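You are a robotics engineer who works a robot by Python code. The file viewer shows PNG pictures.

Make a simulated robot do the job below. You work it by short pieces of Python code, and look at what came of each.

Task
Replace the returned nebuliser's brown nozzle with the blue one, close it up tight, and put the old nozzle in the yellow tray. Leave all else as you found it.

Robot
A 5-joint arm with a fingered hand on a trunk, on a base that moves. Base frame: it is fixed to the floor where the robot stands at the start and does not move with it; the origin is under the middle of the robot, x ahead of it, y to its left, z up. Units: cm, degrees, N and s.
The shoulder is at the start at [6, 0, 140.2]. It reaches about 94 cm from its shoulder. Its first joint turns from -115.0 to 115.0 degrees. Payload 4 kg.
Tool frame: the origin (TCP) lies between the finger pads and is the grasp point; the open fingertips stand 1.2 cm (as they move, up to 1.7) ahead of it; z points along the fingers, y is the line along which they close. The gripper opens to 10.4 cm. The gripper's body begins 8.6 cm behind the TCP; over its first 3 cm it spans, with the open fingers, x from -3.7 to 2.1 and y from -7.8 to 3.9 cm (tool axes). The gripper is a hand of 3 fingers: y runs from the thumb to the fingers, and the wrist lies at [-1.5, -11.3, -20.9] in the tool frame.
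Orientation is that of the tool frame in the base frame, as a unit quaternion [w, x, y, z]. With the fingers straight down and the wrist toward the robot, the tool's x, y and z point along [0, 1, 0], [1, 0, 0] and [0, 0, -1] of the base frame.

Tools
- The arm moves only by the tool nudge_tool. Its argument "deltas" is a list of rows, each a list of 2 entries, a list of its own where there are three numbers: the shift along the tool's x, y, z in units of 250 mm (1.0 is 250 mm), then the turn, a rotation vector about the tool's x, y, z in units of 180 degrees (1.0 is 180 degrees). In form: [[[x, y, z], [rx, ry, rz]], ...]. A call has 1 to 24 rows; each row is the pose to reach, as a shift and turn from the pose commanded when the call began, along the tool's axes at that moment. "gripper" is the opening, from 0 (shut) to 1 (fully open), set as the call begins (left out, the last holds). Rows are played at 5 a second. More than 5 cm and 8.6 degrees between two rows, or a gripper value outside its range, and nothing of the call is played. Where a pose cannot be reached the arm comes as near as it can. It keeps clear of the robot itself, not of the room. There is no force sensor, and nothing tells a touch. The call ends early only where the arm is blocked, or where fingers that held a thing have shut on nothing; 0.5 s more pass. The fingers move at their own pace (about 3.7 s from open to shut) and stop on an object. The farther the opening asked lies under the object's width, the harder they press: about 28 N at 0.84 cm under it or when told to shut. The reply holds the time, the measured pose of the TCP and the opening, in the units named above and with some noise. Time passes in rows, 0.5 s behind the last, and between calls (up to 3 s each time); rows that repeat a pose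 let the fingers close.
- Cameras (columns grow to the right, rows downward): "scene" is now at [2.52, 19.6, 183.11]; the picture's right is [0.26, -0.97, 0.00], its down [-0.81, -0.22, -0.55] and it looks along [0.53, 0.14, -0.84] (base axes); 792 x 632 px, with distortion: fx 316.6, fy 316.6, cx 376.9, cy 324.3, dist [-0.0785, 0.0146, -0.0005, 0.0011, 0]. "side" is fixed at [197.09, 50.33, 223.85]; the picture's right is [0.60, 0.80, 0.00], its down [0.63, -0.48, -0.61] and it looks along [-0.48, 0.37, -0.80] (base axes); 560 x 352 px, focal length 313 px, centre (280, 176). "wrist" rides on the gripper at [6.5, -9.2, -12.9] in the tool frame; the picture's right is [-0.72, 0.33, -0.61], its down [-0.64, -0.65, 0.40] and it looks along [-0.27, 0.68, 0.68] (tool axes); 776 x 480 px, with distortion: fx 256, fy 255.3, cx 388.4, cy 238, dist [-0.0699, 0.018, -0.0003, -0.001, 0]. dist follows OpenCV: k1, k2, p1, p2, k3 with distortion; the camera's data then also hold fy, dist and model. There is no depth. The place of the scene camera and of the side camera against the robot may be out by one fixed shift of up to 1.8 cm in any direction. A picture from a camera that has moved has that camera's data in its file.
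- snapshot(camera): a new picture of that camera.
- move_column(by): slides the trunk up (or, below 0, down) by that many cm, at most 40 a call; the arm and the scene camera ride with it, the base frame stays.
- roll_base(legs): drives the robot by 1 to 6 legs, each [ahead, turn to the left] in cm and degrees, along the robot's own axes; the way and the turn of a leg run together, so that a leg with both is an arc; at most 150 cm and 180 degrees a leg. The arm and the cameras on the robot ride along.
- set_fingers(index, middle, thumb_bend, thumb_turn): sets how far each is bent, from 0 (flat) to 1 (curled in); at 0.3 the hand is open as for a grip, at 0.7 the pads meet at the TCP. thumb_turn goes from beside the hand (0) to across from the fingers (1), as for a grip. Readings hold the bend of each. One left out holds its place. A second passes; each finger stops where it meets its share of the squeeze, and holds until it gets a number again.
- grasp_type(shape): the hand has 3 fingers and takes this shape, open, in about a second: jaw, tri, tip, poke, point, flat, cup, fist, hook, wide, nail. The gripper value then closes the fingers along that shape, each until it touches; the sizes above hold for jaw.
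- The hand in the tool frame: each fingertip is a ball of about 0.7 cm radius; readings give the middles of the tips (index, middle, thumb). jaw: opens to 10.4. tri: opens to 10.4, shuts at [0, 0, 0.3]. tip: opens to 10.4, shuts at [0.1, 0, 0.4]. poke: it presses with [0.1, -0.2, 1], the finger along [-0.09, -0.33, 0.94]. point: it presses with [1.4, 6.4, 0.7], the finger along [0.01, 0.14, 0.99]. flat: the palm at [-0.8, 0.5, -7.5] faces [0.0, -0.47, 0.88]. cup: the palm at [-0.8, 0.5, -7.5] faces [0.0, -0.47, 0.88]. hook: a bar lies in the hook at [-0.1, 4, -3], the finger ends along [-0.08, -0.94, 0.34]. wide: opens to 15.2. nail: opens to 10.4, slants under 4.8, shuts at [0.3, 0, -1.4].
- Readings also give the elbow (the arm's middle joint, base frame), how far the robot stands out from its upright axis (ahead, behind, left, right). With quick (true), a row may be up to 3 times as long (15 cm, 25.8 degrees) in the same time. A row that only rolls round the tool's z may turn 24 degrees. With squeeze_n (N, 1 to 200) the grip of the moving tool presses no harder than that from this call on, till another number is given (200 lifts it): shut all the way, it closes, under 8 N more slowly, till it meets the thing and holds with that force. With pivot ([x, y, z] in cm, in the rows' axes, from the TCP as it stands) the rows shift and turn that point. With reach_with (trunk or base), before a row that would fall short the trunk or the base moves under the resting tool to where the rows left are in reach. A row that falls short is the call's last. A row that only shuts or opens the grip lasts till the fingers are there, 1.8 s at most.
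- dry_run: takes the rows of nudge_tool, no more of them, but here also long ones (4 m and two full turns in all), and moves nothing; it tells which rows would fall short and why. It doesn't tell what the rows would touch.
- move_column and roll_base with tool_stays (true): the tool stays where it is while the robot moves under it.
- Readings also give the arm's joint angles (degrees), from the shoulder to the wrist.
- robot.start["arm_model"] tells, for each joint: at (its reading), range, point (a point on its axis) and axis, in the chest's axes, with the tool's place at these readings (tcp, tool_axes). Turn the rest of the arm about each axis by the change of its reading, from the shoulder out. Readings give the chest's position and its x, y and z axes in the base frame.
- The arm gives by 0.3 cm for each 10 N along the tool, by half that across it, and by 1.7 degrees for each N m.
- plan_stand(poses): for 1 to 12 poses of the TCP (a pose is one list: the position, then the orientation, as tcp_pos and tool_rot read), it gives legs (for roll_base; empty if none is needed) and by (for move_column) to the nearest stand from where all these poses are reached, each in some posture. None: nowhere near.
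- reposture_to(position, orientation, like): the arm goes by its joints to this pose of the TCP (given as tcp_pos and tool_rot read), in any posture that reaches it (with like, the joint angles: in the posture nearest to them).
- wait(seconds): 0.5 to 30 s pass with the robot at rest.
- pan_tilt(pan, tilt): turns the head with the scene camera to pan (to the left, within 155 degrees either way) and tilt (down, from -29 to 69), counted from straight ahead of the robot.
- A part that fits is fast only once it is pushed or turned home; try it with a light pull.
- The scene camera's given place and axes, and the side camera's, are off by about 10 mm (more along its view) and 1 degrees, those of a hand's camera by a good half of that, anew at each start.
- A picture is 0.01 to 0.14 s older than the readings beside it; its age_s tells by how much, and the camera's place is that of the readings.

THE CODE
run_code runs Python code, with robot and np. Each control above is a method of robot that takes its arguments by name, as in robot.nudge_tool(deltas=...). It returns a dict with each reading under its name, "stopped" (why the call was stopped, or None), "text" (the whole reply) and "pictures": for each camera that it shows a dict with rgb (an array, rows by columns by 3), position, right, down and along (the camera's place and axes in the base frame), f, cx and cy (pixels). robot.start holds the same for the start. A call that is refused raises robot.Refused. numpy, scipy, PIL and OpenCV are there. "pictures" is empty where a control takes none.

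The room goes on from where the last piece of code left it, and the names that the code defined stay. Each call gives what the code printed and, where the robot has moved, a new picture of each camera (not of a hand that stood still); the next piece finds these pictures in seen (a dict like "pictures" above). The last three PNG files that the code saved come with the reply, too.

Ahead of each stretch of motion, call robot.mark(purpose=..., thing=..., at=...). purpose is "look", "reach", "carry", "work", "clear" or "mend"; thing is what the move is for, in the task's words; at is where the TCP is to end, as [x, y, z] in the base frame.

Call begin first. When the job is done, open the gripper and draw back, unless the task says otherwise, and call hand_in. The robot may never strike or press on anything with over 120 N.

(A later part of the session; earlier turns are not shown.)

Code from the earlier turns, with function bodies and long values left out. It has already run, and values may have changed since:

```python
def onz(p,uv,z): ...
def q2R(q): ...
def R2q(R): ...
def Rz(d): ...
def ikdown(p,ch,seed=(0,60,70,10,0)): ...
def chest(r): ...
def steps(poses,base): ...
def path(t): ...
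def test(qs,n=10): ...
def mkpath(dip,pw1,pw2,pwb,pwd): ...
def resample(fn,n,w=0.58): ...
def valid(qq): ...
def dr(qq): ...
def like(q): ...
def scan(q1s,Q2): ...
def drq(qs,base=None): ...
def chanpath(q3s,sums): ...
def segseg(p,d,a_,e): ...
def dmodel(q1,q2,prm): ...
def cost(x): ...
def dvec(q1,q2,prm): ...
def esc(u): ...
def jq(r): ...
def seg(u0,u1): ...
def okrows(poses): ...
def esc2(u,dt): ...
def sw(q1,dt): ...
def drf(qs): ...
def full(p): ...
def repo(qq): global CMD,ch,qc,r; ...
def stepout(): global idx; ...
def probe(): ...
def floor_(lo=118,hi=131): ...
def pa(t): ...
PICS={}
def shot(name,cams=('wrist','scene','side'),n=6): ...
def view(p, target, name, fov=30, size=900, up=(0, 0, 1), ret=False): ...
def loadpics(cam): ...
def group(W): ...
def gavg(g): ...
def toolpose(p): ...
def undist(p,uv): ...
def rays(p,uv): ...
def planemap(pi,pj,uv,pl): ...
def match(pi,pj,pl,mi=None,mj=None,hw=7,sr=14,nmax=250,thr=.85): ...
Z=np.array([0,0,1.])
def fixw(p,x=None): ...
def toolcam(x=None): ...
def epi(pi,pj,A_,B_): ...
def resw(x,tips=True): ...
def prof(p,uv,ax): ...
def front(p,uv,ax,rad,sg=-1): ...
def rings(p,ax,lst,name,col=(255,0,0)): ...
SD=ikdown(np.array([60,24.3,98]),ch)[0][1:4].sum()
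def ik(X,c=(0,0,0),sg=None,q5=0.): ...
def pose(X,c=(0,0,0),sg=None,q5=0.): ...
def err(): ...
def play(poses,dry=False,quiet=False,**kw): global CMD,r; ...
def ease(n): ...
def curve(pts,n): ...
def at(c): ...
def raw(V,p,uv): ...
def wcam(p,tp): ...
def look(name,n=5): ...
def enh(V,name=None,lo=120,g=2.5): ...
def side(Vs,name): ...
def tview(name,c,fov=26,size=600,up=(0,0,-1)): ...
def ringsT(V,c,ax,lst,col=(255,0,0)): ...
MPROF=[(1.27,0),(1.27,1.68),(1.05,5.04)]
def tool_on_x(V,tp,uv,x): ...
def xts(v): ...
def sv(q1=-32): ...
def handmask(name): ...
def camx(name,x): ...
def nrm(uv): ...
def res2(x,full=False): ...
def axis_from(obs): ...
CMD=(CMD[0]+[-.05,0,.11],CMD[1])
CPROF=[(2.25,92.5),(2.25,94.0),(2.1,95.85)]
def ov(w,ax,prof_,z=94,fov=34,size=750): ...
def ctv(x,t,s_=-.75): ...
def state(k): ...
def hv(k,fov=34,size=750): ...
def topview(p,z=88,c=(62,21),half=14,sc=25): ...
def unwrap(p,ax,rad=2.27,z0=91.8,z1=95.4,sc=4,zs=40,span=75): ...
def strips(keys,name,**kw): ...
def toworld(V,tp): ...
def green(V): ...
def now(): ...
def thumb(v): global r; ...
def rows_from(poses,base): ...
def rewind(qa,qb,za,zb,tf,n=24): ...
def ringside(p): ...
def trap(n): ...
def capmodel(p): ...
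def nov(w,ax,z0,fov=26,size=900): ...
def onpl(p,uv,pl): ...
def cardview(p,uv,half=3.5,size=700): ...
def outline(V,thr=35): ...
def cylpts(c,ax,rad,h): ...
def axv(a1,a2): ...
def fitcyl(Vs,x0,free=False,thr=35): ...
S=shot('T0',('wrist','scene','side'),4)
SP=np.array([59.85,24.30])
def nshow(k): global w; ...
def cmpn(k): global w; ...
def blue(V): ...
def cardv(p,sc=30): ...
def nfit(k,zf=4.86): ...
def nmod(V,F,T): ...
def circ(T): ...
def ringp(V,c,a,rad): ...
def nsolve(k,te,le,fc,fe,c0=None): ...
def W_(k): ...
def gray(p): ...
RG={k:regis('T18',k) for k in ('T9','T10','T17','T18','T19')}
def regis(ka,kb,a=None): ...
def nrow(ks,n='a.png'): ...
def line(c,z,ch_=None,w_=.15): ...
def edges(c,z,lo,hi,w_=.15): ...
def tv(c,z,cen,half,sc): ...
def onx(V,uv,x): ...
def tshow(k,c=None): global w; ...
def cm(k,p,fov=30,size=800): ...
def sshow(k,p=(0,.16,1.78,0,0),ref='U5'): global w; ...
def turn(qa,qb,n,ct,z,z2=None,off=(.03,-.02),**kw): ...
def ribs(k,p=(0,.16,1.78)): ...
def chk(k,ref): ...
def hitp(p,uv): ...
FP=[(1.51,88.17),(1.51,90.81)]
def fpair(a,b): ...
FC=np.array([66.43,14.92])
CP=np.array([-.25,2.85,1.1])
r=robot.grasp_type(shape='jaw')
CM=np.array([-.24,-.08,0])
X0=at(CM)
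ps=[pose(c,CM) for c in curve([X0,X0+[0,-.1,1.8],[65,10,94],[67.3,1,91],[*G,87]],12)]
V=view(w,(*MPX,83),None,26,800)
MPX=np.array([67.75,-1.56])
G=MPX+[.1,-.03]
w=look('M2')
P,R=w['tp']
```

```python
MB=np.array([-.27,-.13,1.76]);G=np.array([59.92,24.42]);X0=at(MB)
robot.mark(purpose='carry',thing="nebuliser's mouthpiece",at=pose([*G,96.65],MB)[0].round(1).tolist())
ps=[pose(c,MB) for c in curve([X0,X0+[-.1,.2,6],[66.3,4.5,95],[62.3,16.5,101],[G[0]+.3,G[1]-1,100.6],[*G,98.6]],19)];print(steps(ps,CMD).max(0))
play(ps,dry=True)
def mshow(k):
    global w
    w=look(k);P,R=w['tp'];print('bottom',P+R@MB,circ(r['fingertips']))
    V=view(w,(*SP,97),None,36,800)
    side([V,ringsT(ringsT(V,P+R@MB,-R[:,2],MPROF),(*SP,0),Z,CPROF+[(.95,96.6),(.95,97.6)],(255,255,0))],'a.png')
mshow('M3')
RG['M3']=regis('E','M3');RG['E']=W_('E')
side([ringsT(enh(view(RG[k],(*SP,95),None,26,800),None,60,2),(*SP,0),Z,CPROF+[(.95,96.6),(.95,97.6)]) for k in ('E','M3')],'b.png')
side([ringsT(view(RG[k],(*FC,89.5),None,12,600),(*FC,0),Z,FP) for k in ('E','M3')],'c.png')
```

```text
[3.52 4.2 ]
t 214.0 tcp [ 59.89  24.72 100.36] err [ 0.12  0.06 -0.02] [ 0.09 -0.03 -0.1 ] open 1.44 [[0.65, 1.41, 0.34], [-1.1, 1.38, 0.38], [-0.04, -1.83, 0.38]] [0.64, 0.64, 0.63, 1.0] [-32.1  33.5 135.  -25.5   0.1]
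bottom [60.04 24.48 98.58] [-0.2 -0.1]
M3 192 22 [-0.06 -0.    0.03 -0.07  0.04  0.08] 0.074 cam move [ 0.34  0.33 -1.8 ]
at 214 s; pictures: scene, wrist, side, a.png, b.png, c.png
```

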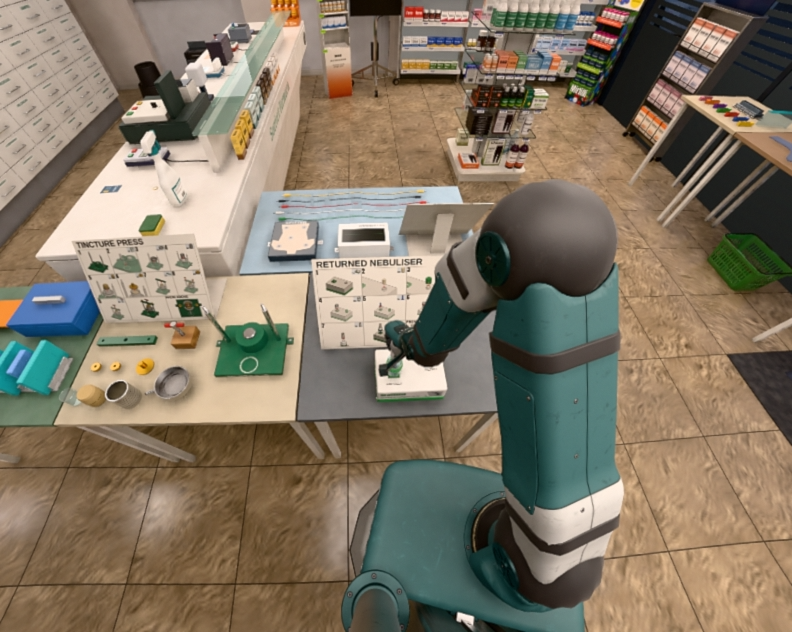

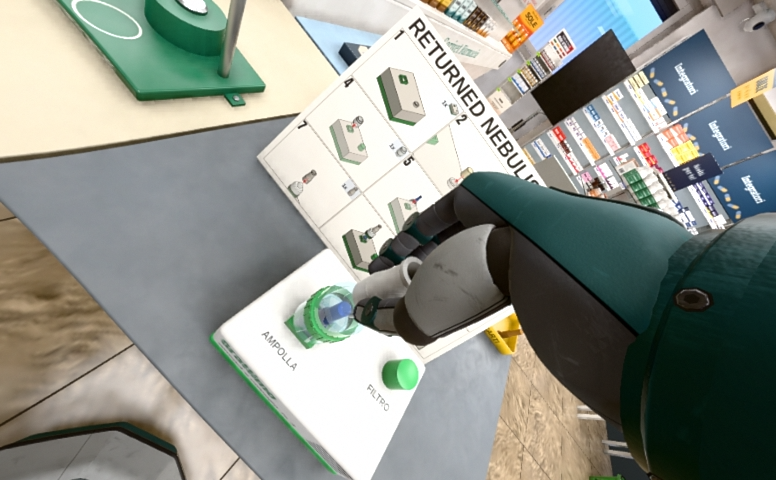

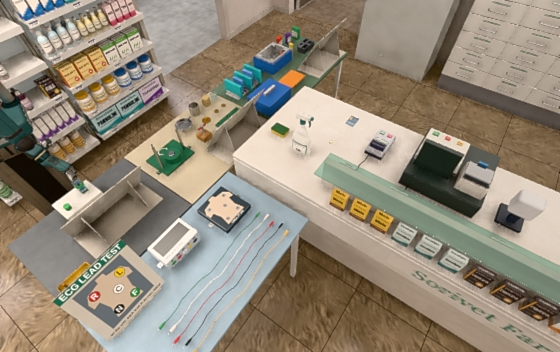

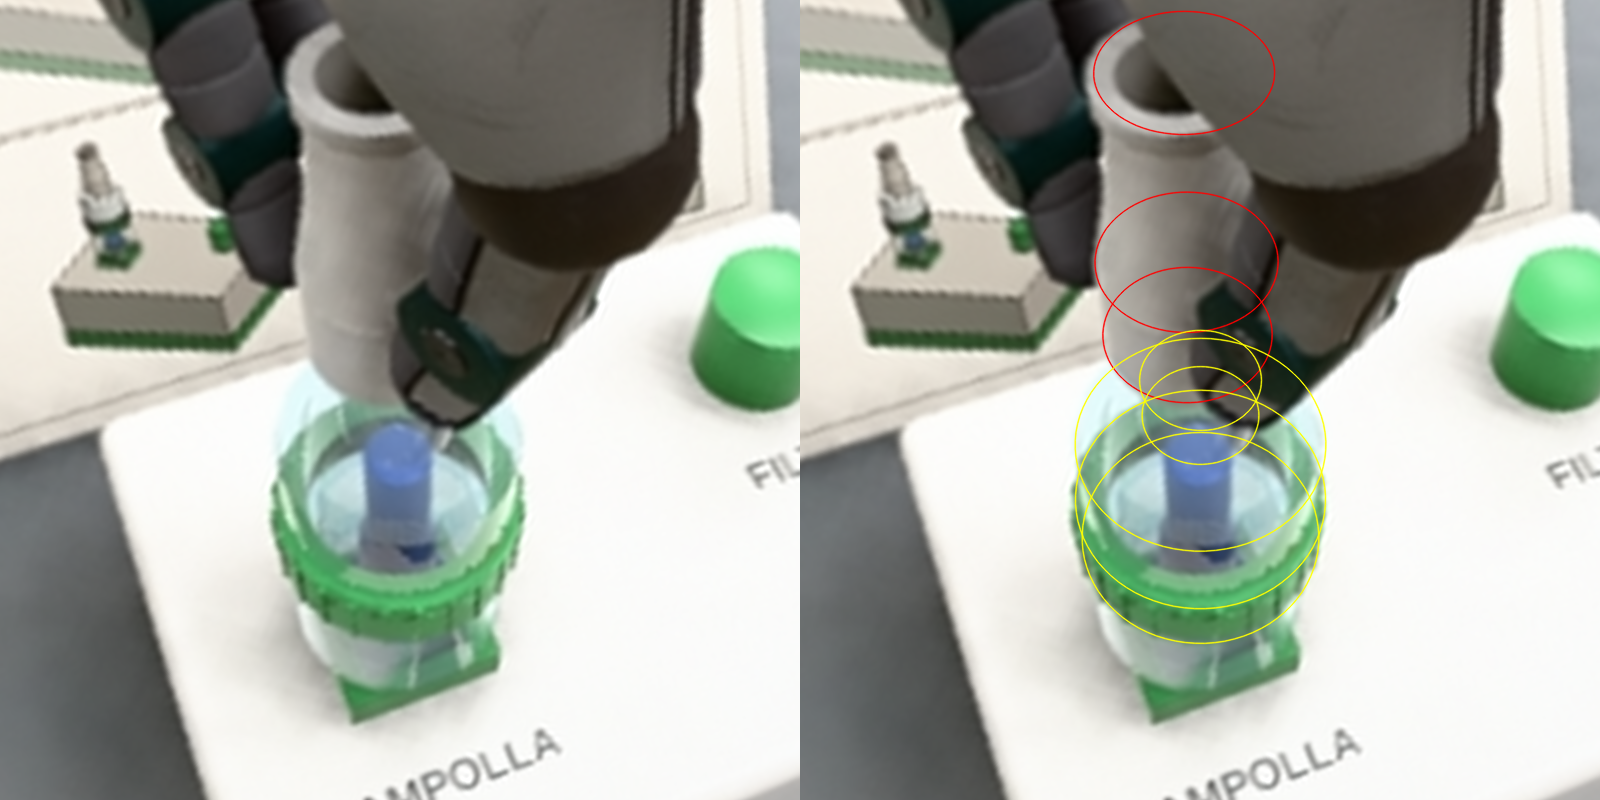

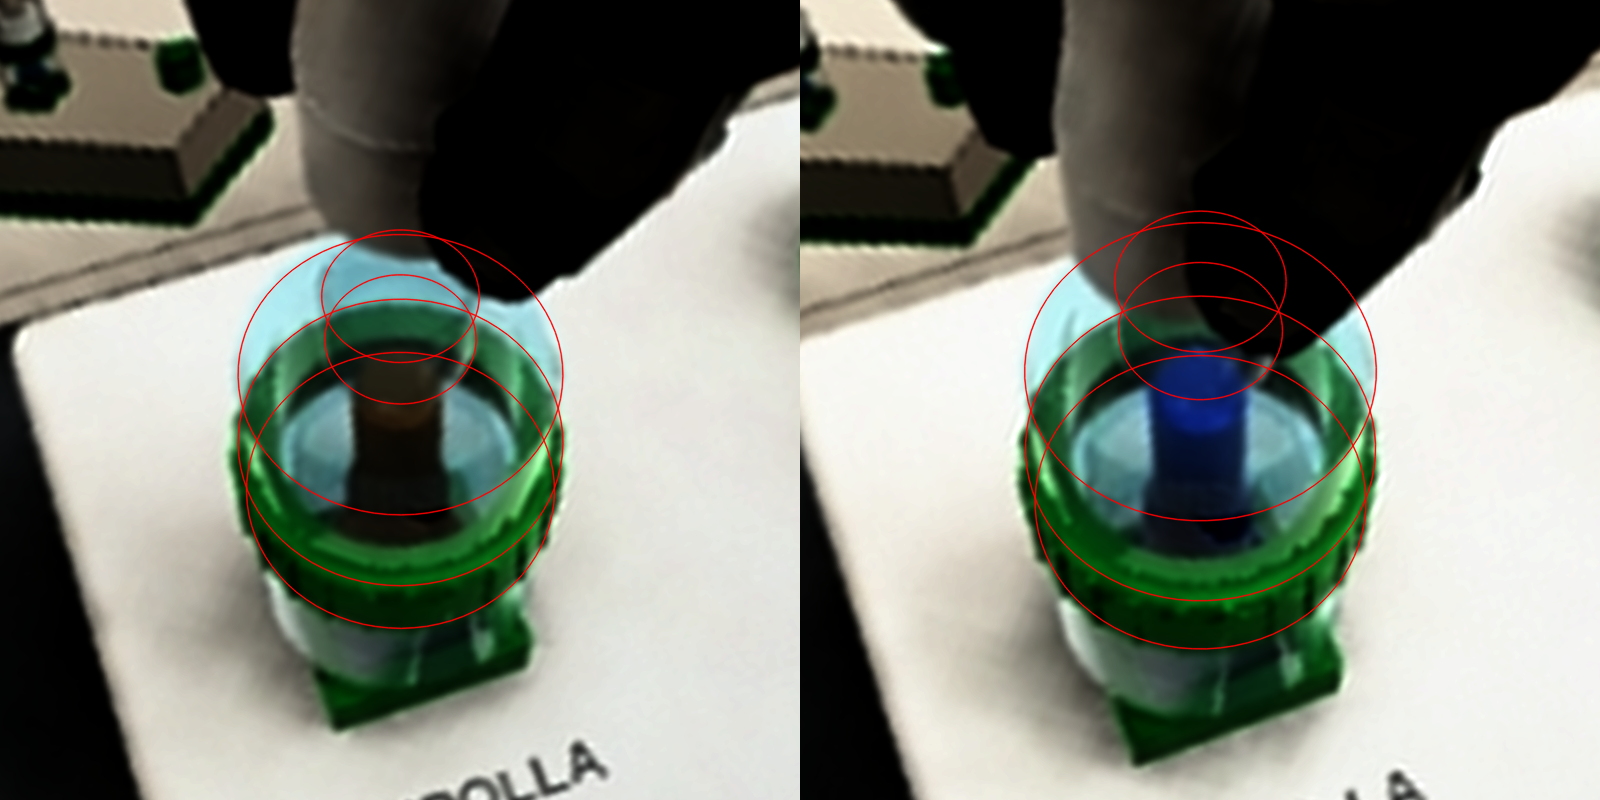

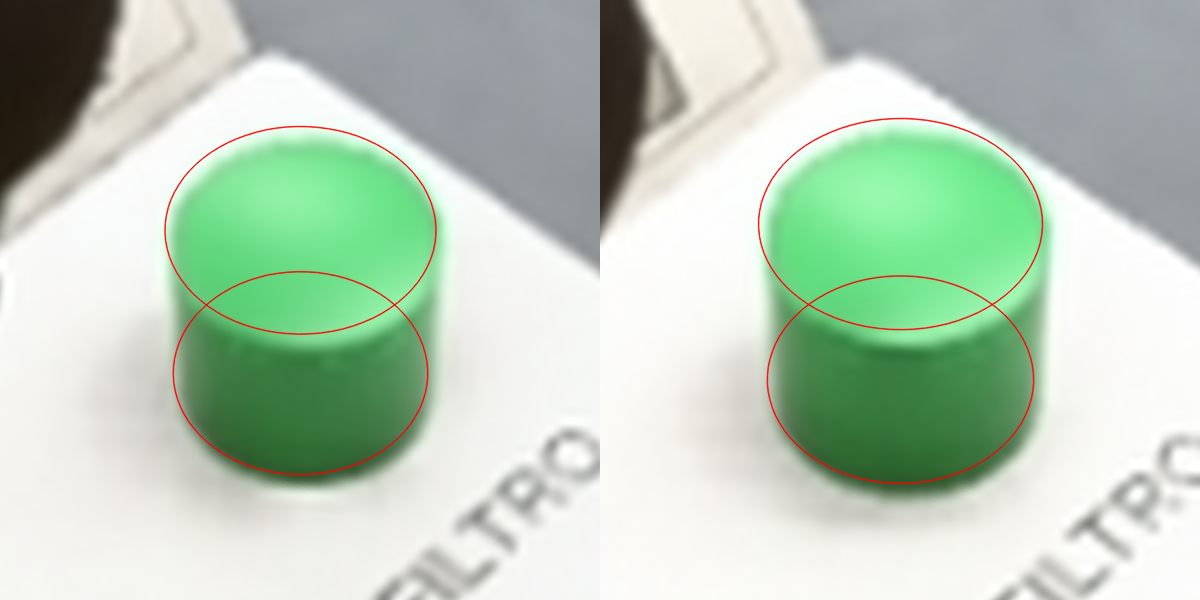

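```python
G=np.array([59.88,24.36])
play([pose([*G,z],MB) for z in (98.35,98.05,97.85)])
mshow('M4')
```

```text
t 215.1 tcp [59.85 24.66 99.61] err [-0.04  0.08 -0.01] [ 0.09 -0.03  0.03] open 1.44 [[0.65, 1.41, 0.34], [-1.1, 1.38, 0.38], [-0.04, -1.83, 0.38]] [0.64, 0.64, 0.63, 1.0] [-32.2  34.8 135.  -26.8   0.1]
bottom [59.84 24.45 97.84] [-0.2 -0.1]
at 215 s; pictures: scene, wrist, side, a.png
```

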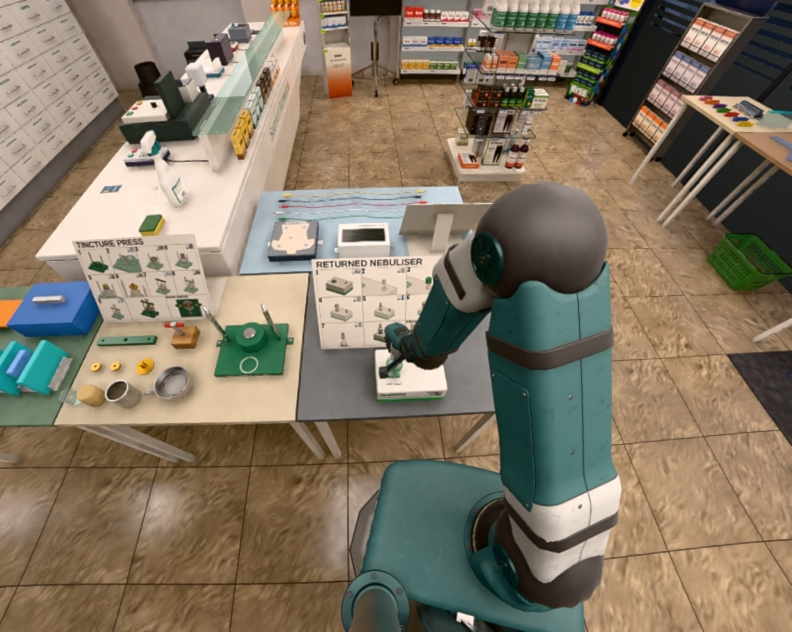

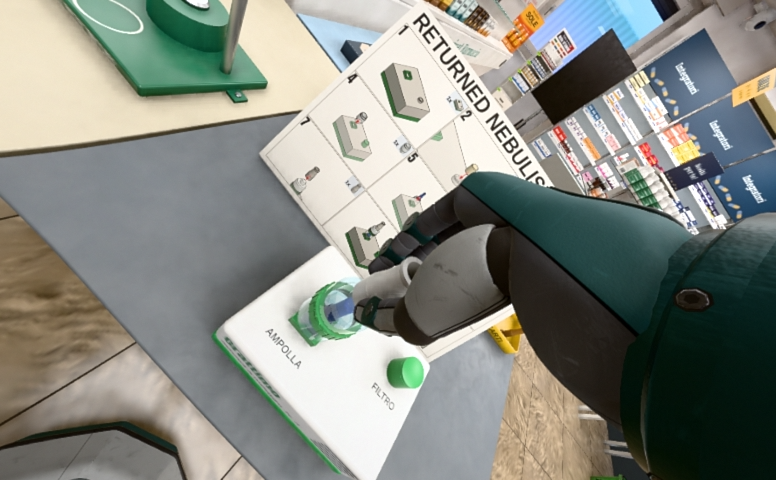

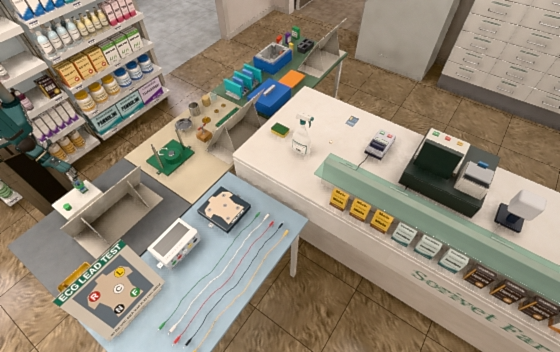

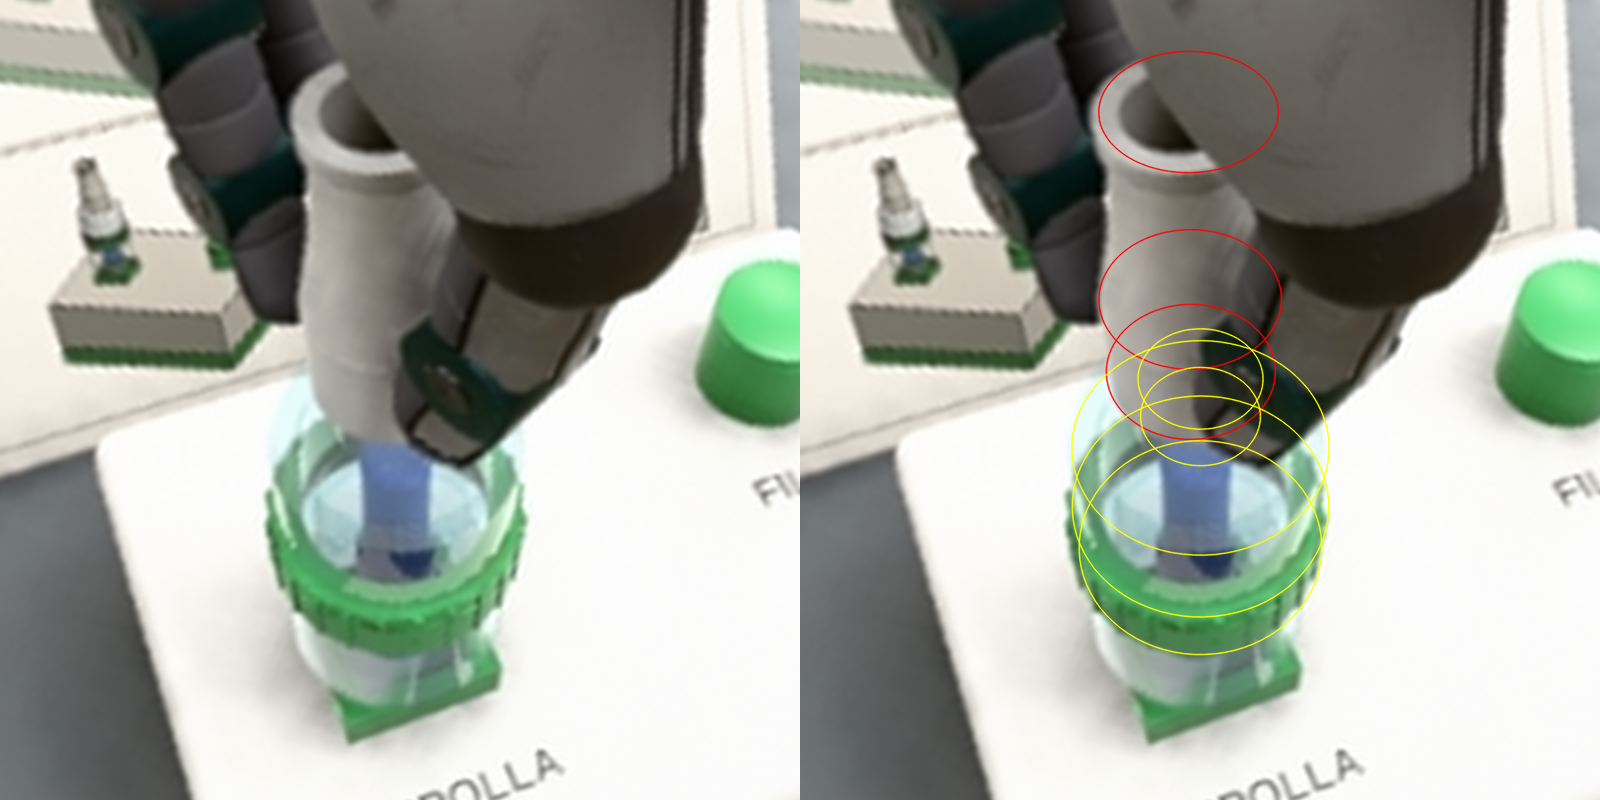

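```python
G=np.array([59.89,24.34])
robot.mark(purpose='work',thing="nebuliser's mouthpiece",at=pose([*G,96.6],MB)[0].round(1).tolist())
play([pose([*G,z],MB) for z in (97.65,97.4,97.1,96.8,96.5,96.25)])
mshow('M5')
def mrow(ks):
    RG['C']=W_('C')
    for k in ks: RG[k]=regis('C',k)
    side([dict(rgb=ringsT(view(RG[k],(*SP,98),None,34,900),(59.86,24.36,96.65),Z,MPROF+[(2.25,-4.15)],(255,0,0))['rgb'][:,220:680]) for k in ['C']+list(ks)],'b.png')
mrow(['D','M5'])
```

```text
t 216.6 tcp [59.86 24.64 98.01] err [-0.03  0.03  0.24] [ 0.14 -0.11 -0.04] open 1.46 [[0.54, 1.31, 0.34], [-1.18, 1.33, 0.25], [-0.04, -1.83, 0.38]] [0.65, 0.66, 0.63, 1.0] [-32.1  37.4 134.4 -28.9   0.1]
bottom [59.87 24.37 96.49] [-0.34 -0.15]
D 204 25 [-0.01 -0.03 -0.04 -0.08  0.04  0.07] 0.087 cam move [-0.1   0.14 -2.97]
M5 203 24 [-0.04  0.03  0.06 -0.03 -0.03  0.13] 0.091 cam move [-0.17  0.24 -2.88]
at 217 s; pictures: scene, wrist, side, a.png, b.png
```

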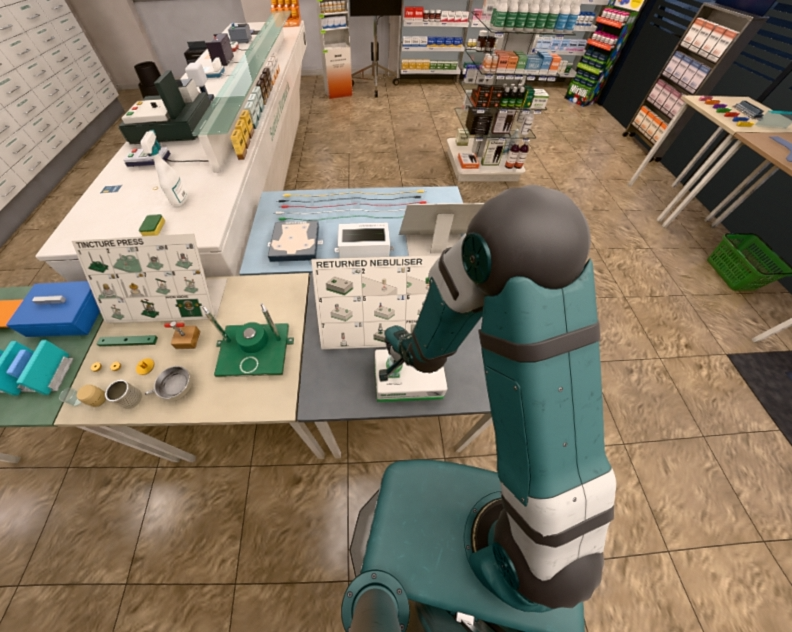

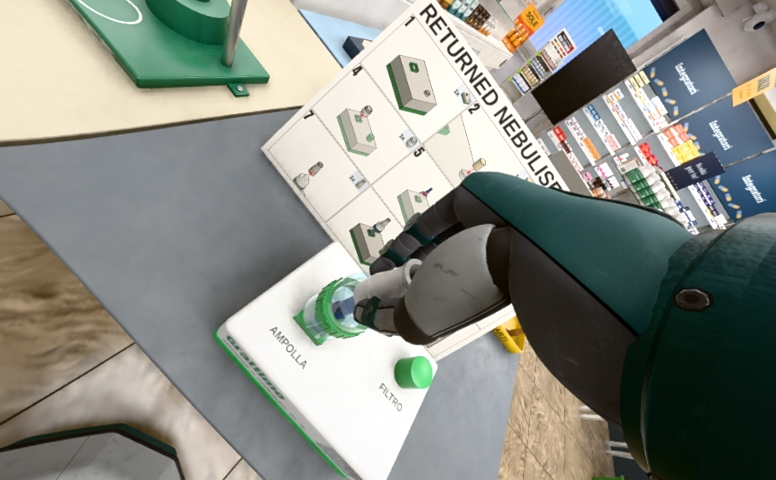

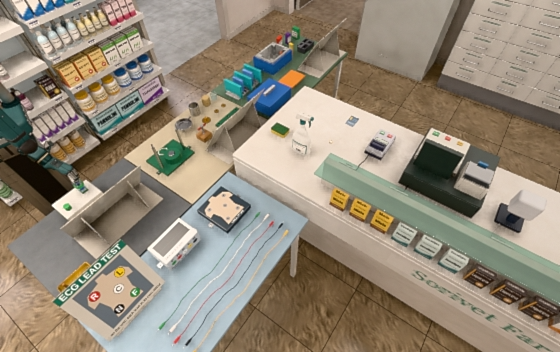

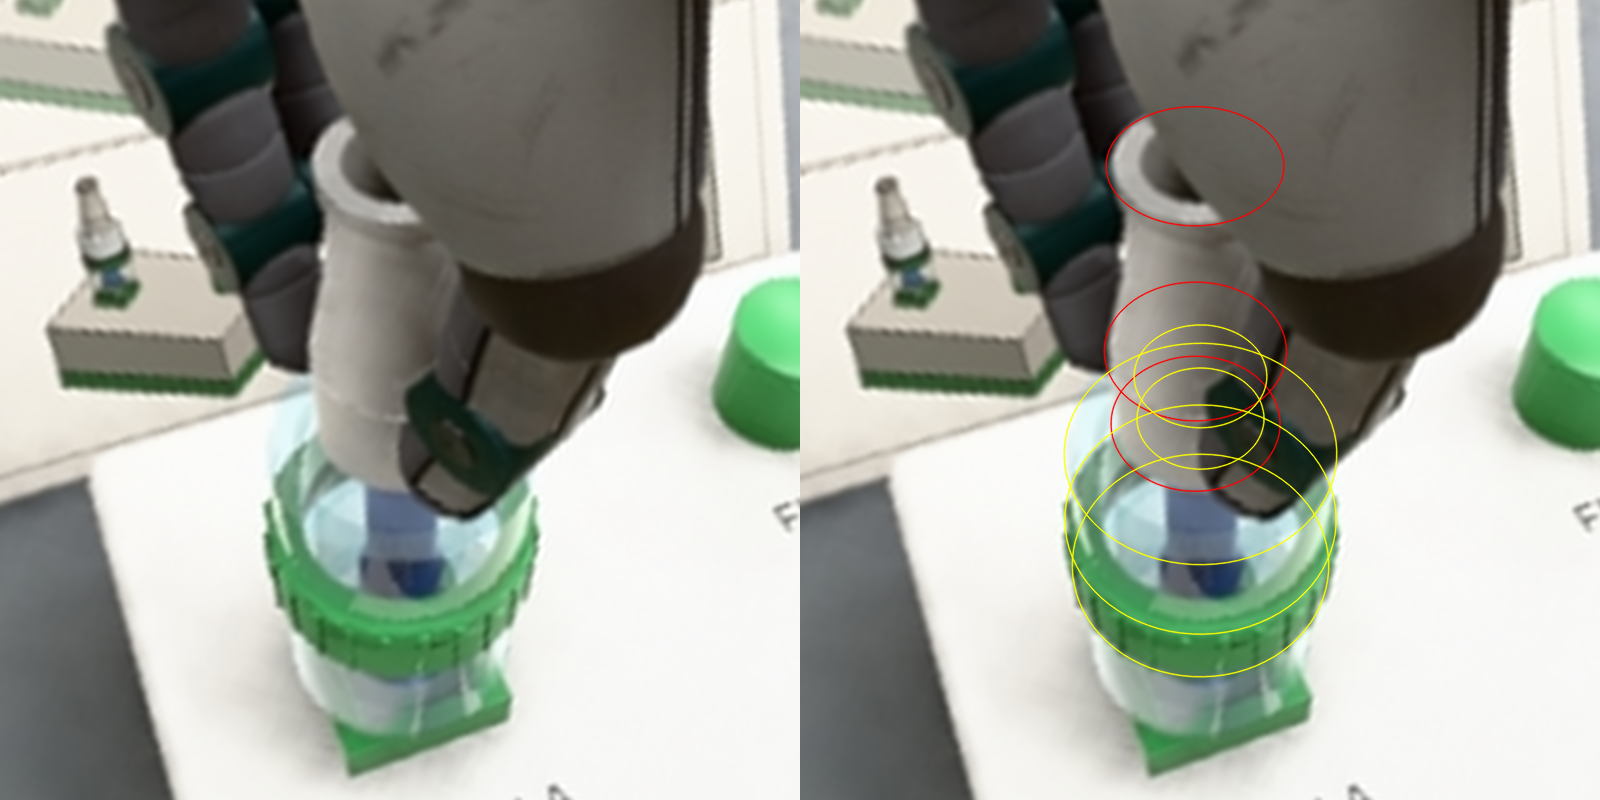

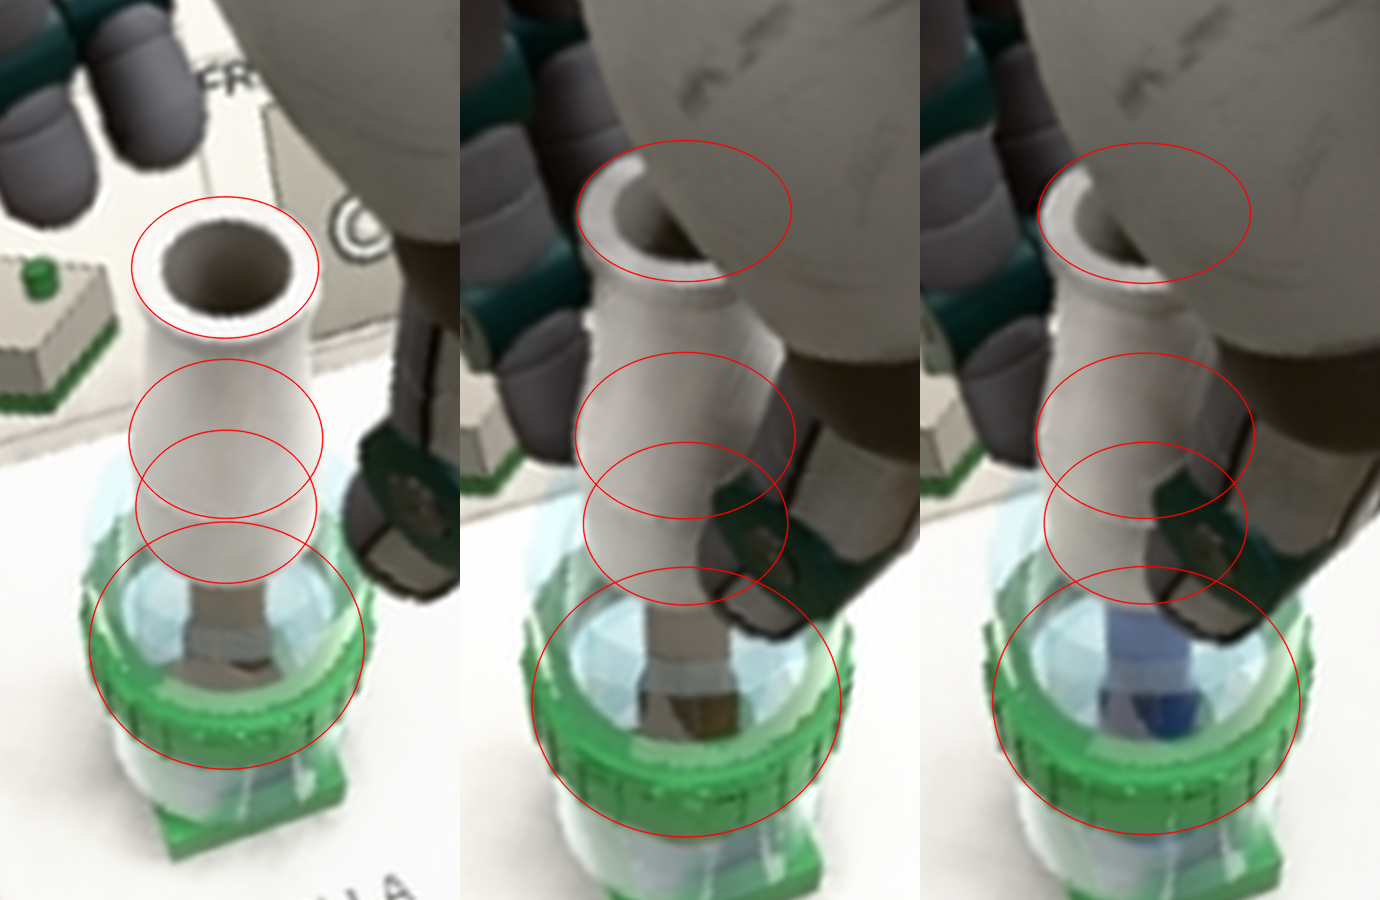

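```python
play([pose([*G,z],MB) for z in (96.1,96.05)])
look('M6')
play([pose([*G,z],MB) for z in (96.2,96.32,96.4,96.44,96.47,96.5)],gripper=0,squeeze_n=1.5)
play([pose([G[0]+.03,G[1]+.03,z],MB) for z in (96.7,96.9,97.1)])
look('M7');mrow(['M6','M7'])
```

```text
t 217.1 tcp [59.86 24.64 97.81] err [0.04 0.07 0.36] [ 0.14 -0.11 -0.04] open 1.46 [[0.54, 1.31, 0.34], [-1.18, 1.33, 0.25], [-0.04, -1.83, 0.38]] [0.66, 0.66, 0.63, 1.0] [-32.1  37.6 134.2 -28.9   0.1]
t 218.4 tcp [59.86 24.64 98.26] err [-0.1  -0.01  0.01] [ 0.09 -0.03 -0.04] open 1.64 [[0.6, 1.49, 0.55], [-1.09, 1.63, 0.35], [-0.04, -1.92, 0.27]] [0.64, 0.64, 0.62, 1.0] [-32.1  37.3 134.5 -28.8   0.1]
t 219.3 tcp [59.89 24.67 98.86] err [-0.13 -0.04 -0.23] [ 0.09 -0.03 -0.05] open 1.64 [[0.61, 1.49, 0.39], [-1.09, 1.63, 0.35], [-0.04, -1.92, 0.27]] [0.63, 0.63, 0.62, 1.0] [-32.1  36.6 134.7 -28.3   0.1]
M6 205 25 [-0.08 -0.01  0.09 -0.03 -0.07  0.12] 0.091 cam move [-0.14  0.25 -2.93]
M7 206 26 [-0.01  0.02 -0.02 -0.08  0.09  0.09] 0.072 cam move [-0.19  0.2  -2.55]
at 219 s; pictures: scene, wrist, side, b.png
```

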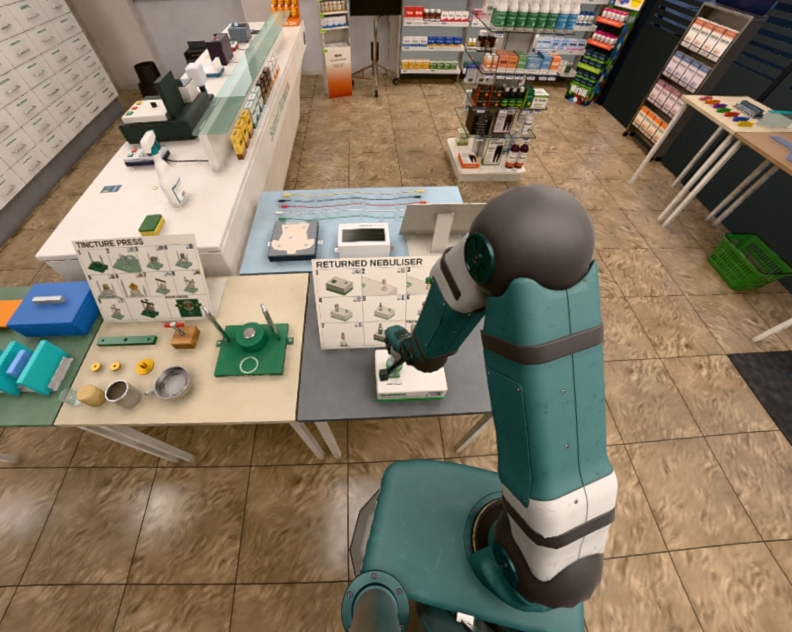

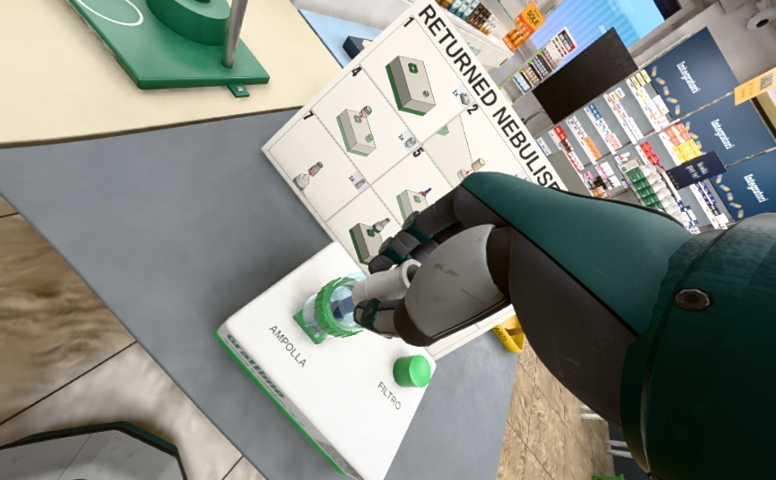

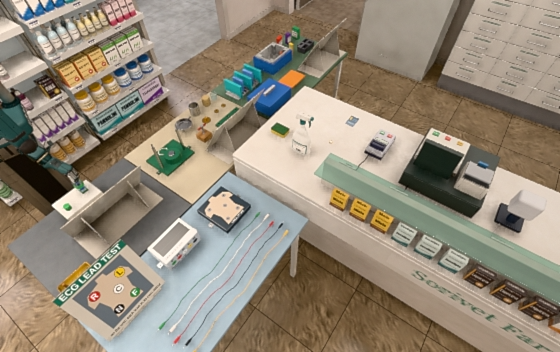

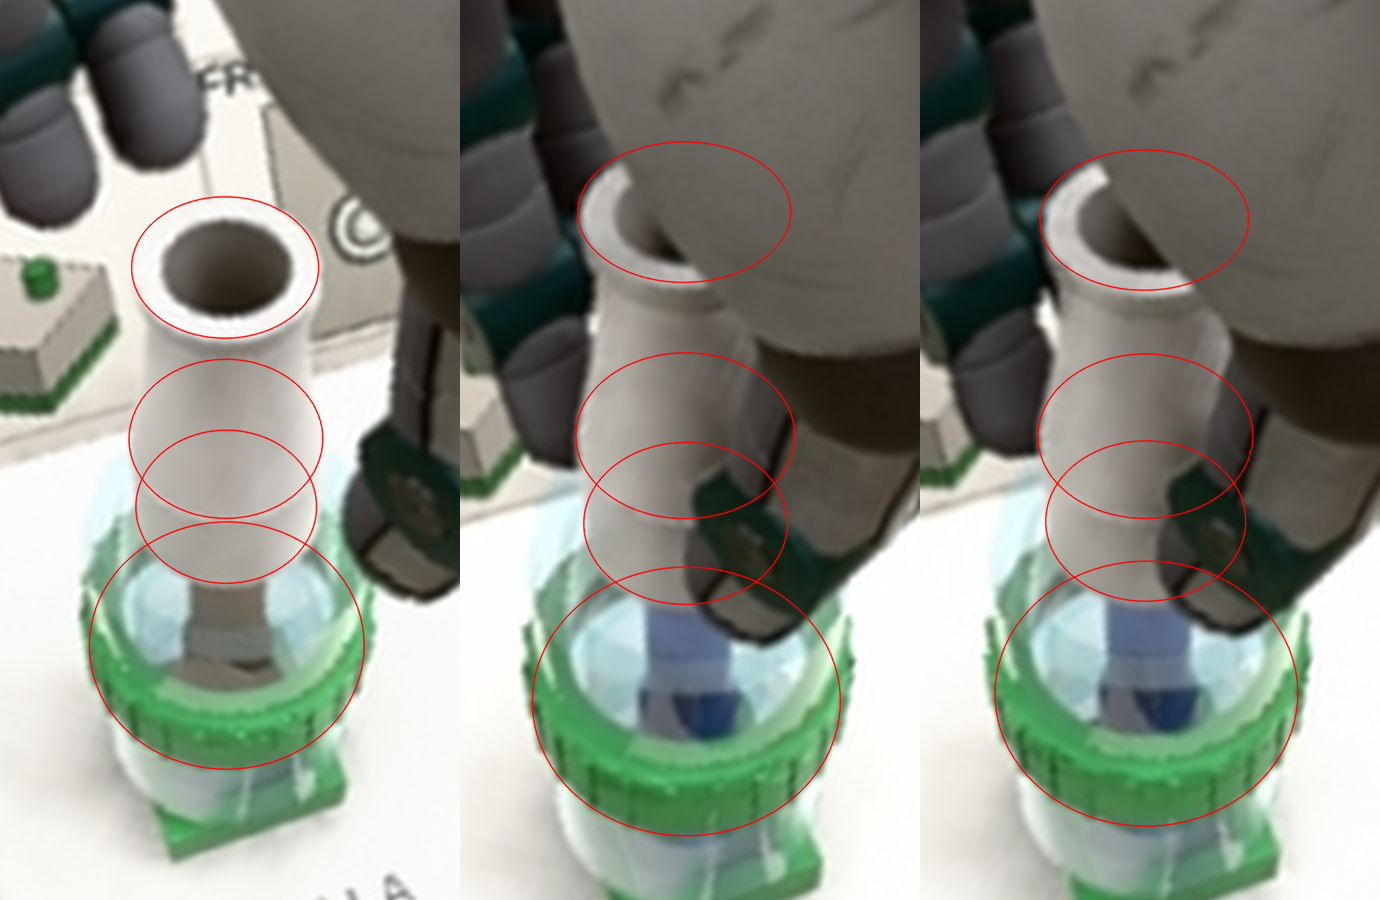

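```python
X0=CMD[0].copy();X1=np.array([58,15,111.])
robot.mark(purpose='clear',thing="nebuliser's mouthpiece",at=X1.tolist())
play([pose(X0-[0,0,.2])],gripper=.5)
print(r['fingertips'])
assert r['opening']>3.4
X0=CMD[0].copy()
ps=[pose(c) for c in curve([X0,X0+[0,0,3],X0+[-.1,-.3,6.5],X1],10)];print(steps(ps,CMD).max(0))
play(ps,dry=True,gripper=.8,squeeze_n=200)
S=shot('END');S['w']=wcam(S['wrist'],now())
side([view(S['w'],(61.5,21,94),None,42,900),view(S['scene'],(103.6,3,82),None,14,900)],'a.png')
side([view(PICS[k]['side'],(72,14,86),None,18,800) for k in ('A','END')],'b.png')
print([k for k in PICS if 'scene' in PICS[k]])
side([view(PICS[k]['scene'],(72,14,86),None,44,800) for k in ('T0','END')],'c.png')
```

```text
t 220.0 tcp [59.89 24.67 98.66] err [-0.19 -0.09 -0.1 ] [ 0.04 -0.06  0.03] open 2.08 [[0.65, 1.81, 0.41], [-1.03, 1.95, 0.38], [0.0, -2.17, 0.29]] [0.6, 0.6, 0.6, 1.0] [-32.1  36.7 134.8 -28.5   0. ]
[[0.65, 1.81, 0.41], [-1.03, 1.95, 0.38], [0.0, -2.17, 0.29]]
Traceback (most recent call last):
  File "code152", line 5, in <module>
    assert r['opening']>3.4
           ^^^^^^^^^^^^^^^^
AssertionError
at 220 s; pictures: scene, wrist, side
```

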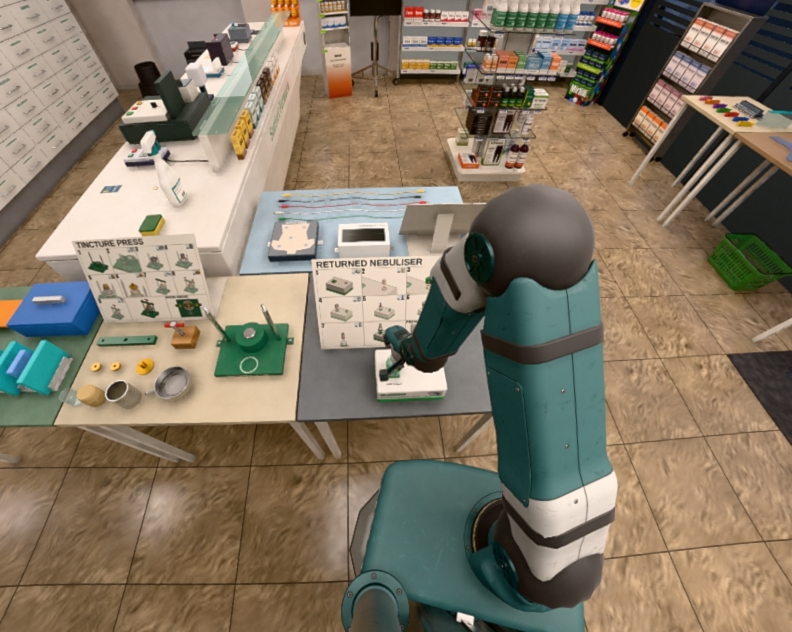

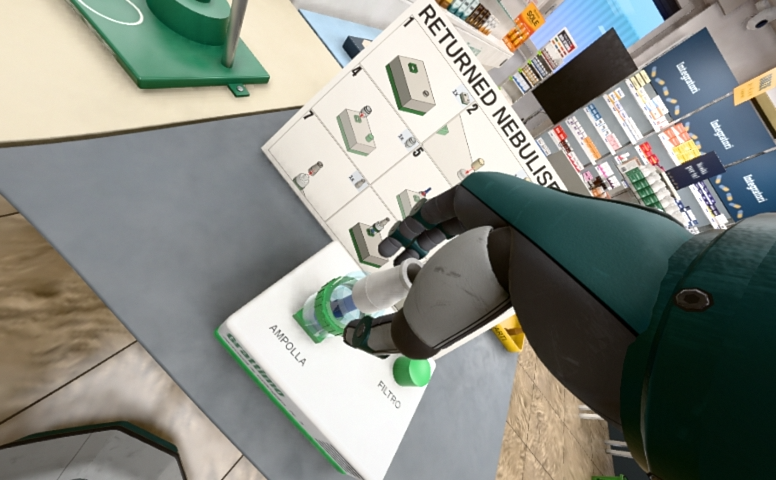

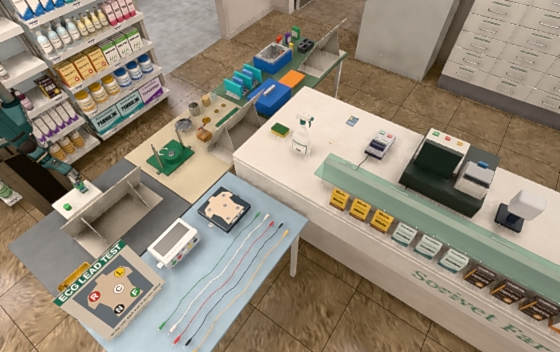

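```python
X0=CMD[0].copy()
ps=[pose(c) for c in curve([X0,X0+[0,0,3],X0+[-.1,-.3,6.5],X1],10)];print(steps(ps,CMD).max(0))
play(ps,dry=True,gripper=.8,squeeze_n=200)
S=shot('END');S['w']=wcam(S['wrist'],now())
side([view(S['w'],(61.5,21,94),None,42,900),view(S['w'],(103.6,3,82),None,20,900)],'a.png')
side([view(PICS[k]['side'],(72,14,86),None,18,800) for k in ('A','END')],'b.png')
side([ringside(PICS[k]['side'])[0] for k in ('A','END')],'c.png')
```

```text
Traceback (most recent call last):
  File "code153", line 2, in <module>
    ps=[pose(c) for c in curve([X0,X0+[0,0,3],X0+[-.1,-.3,6.5],X1],10)];print(steps(ps,CMD).max(0))
        ~~~~^^^
  File "code45", line 15, in pose
    def pose(X,c=(0,0,0),sg=None,q5=0.): return fk(ik(np.array(X,float),c,sg,q5),ch)
                                                   ~~^^^^^^^^^^^^^^^^^^^^^^^^^^^
  File "code45", line 13, in ik
    qq=Q(so.x); assert np.all(qq>=JR[:,0]) and np.all(qq<=JR[:,1]),('limit',qq)
                       ^^^^^^^^^^^^^^^^^^^^^^^^^^^^^^^^^^^^^^^^^^^
AssertionError: ('limit', array([-21.06,   6.36, 148.16, -11.45,   0.  ]))
at 220 s; pictures: none, as the robot has not moved
```

```python
X1=np.array([62,17,109.]);print(ik(X1,(0,0,0),150))
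robot.mark(purpose='clear',thing="nebuliser's mouthpiece",at=X1.tolist())
C=curve([[*X0,SD],[*(X0+[0,0,3]),SD],[*(X0+[0,-.3,6.2]),SD+2],[*X1,150]],9);ps=[pose(c[:3],(0,0,0),c[3]) for c in C];print(steps(ps,CMD).max(0))
play(ps,dry=True,gripper=.8,squeeze_n=200)
S=shot('END');S['w']=wcam(S['wrist'],now())
side([view(S['w'],(61.5,21,94),None,42,900),view(S['w'],(103.6,3,82),None,20,900)],'a.png')
side([view(PICS[k]['side'],(72,14,86),None,18,800) for k in ('A','END')],'b.png')
side([ringside(PICS[k]['side'])[0] for k in ('A','END')],'c.png')
```

```text
[-21.63  16.18 135.46  -1.63   0.  ]
[2.4  3.11]
t 222.7 tcp [ 62.  17. 109.] err [-0.06 -0.05 -0.07] [-0.05 -0.02  0.05] open 8.29 [[0.62, 4.79, 0.37], [-1.1, 4.74, 0.47], [0.03, -5.01, 0.3]] [0.39, 0.38, 0.37, 0.98] [-21.6  16.2 135.6  -1.8  -0.1]
at 223 s; pictures: scene, wrist, side, a.png, b.png, c.png
```

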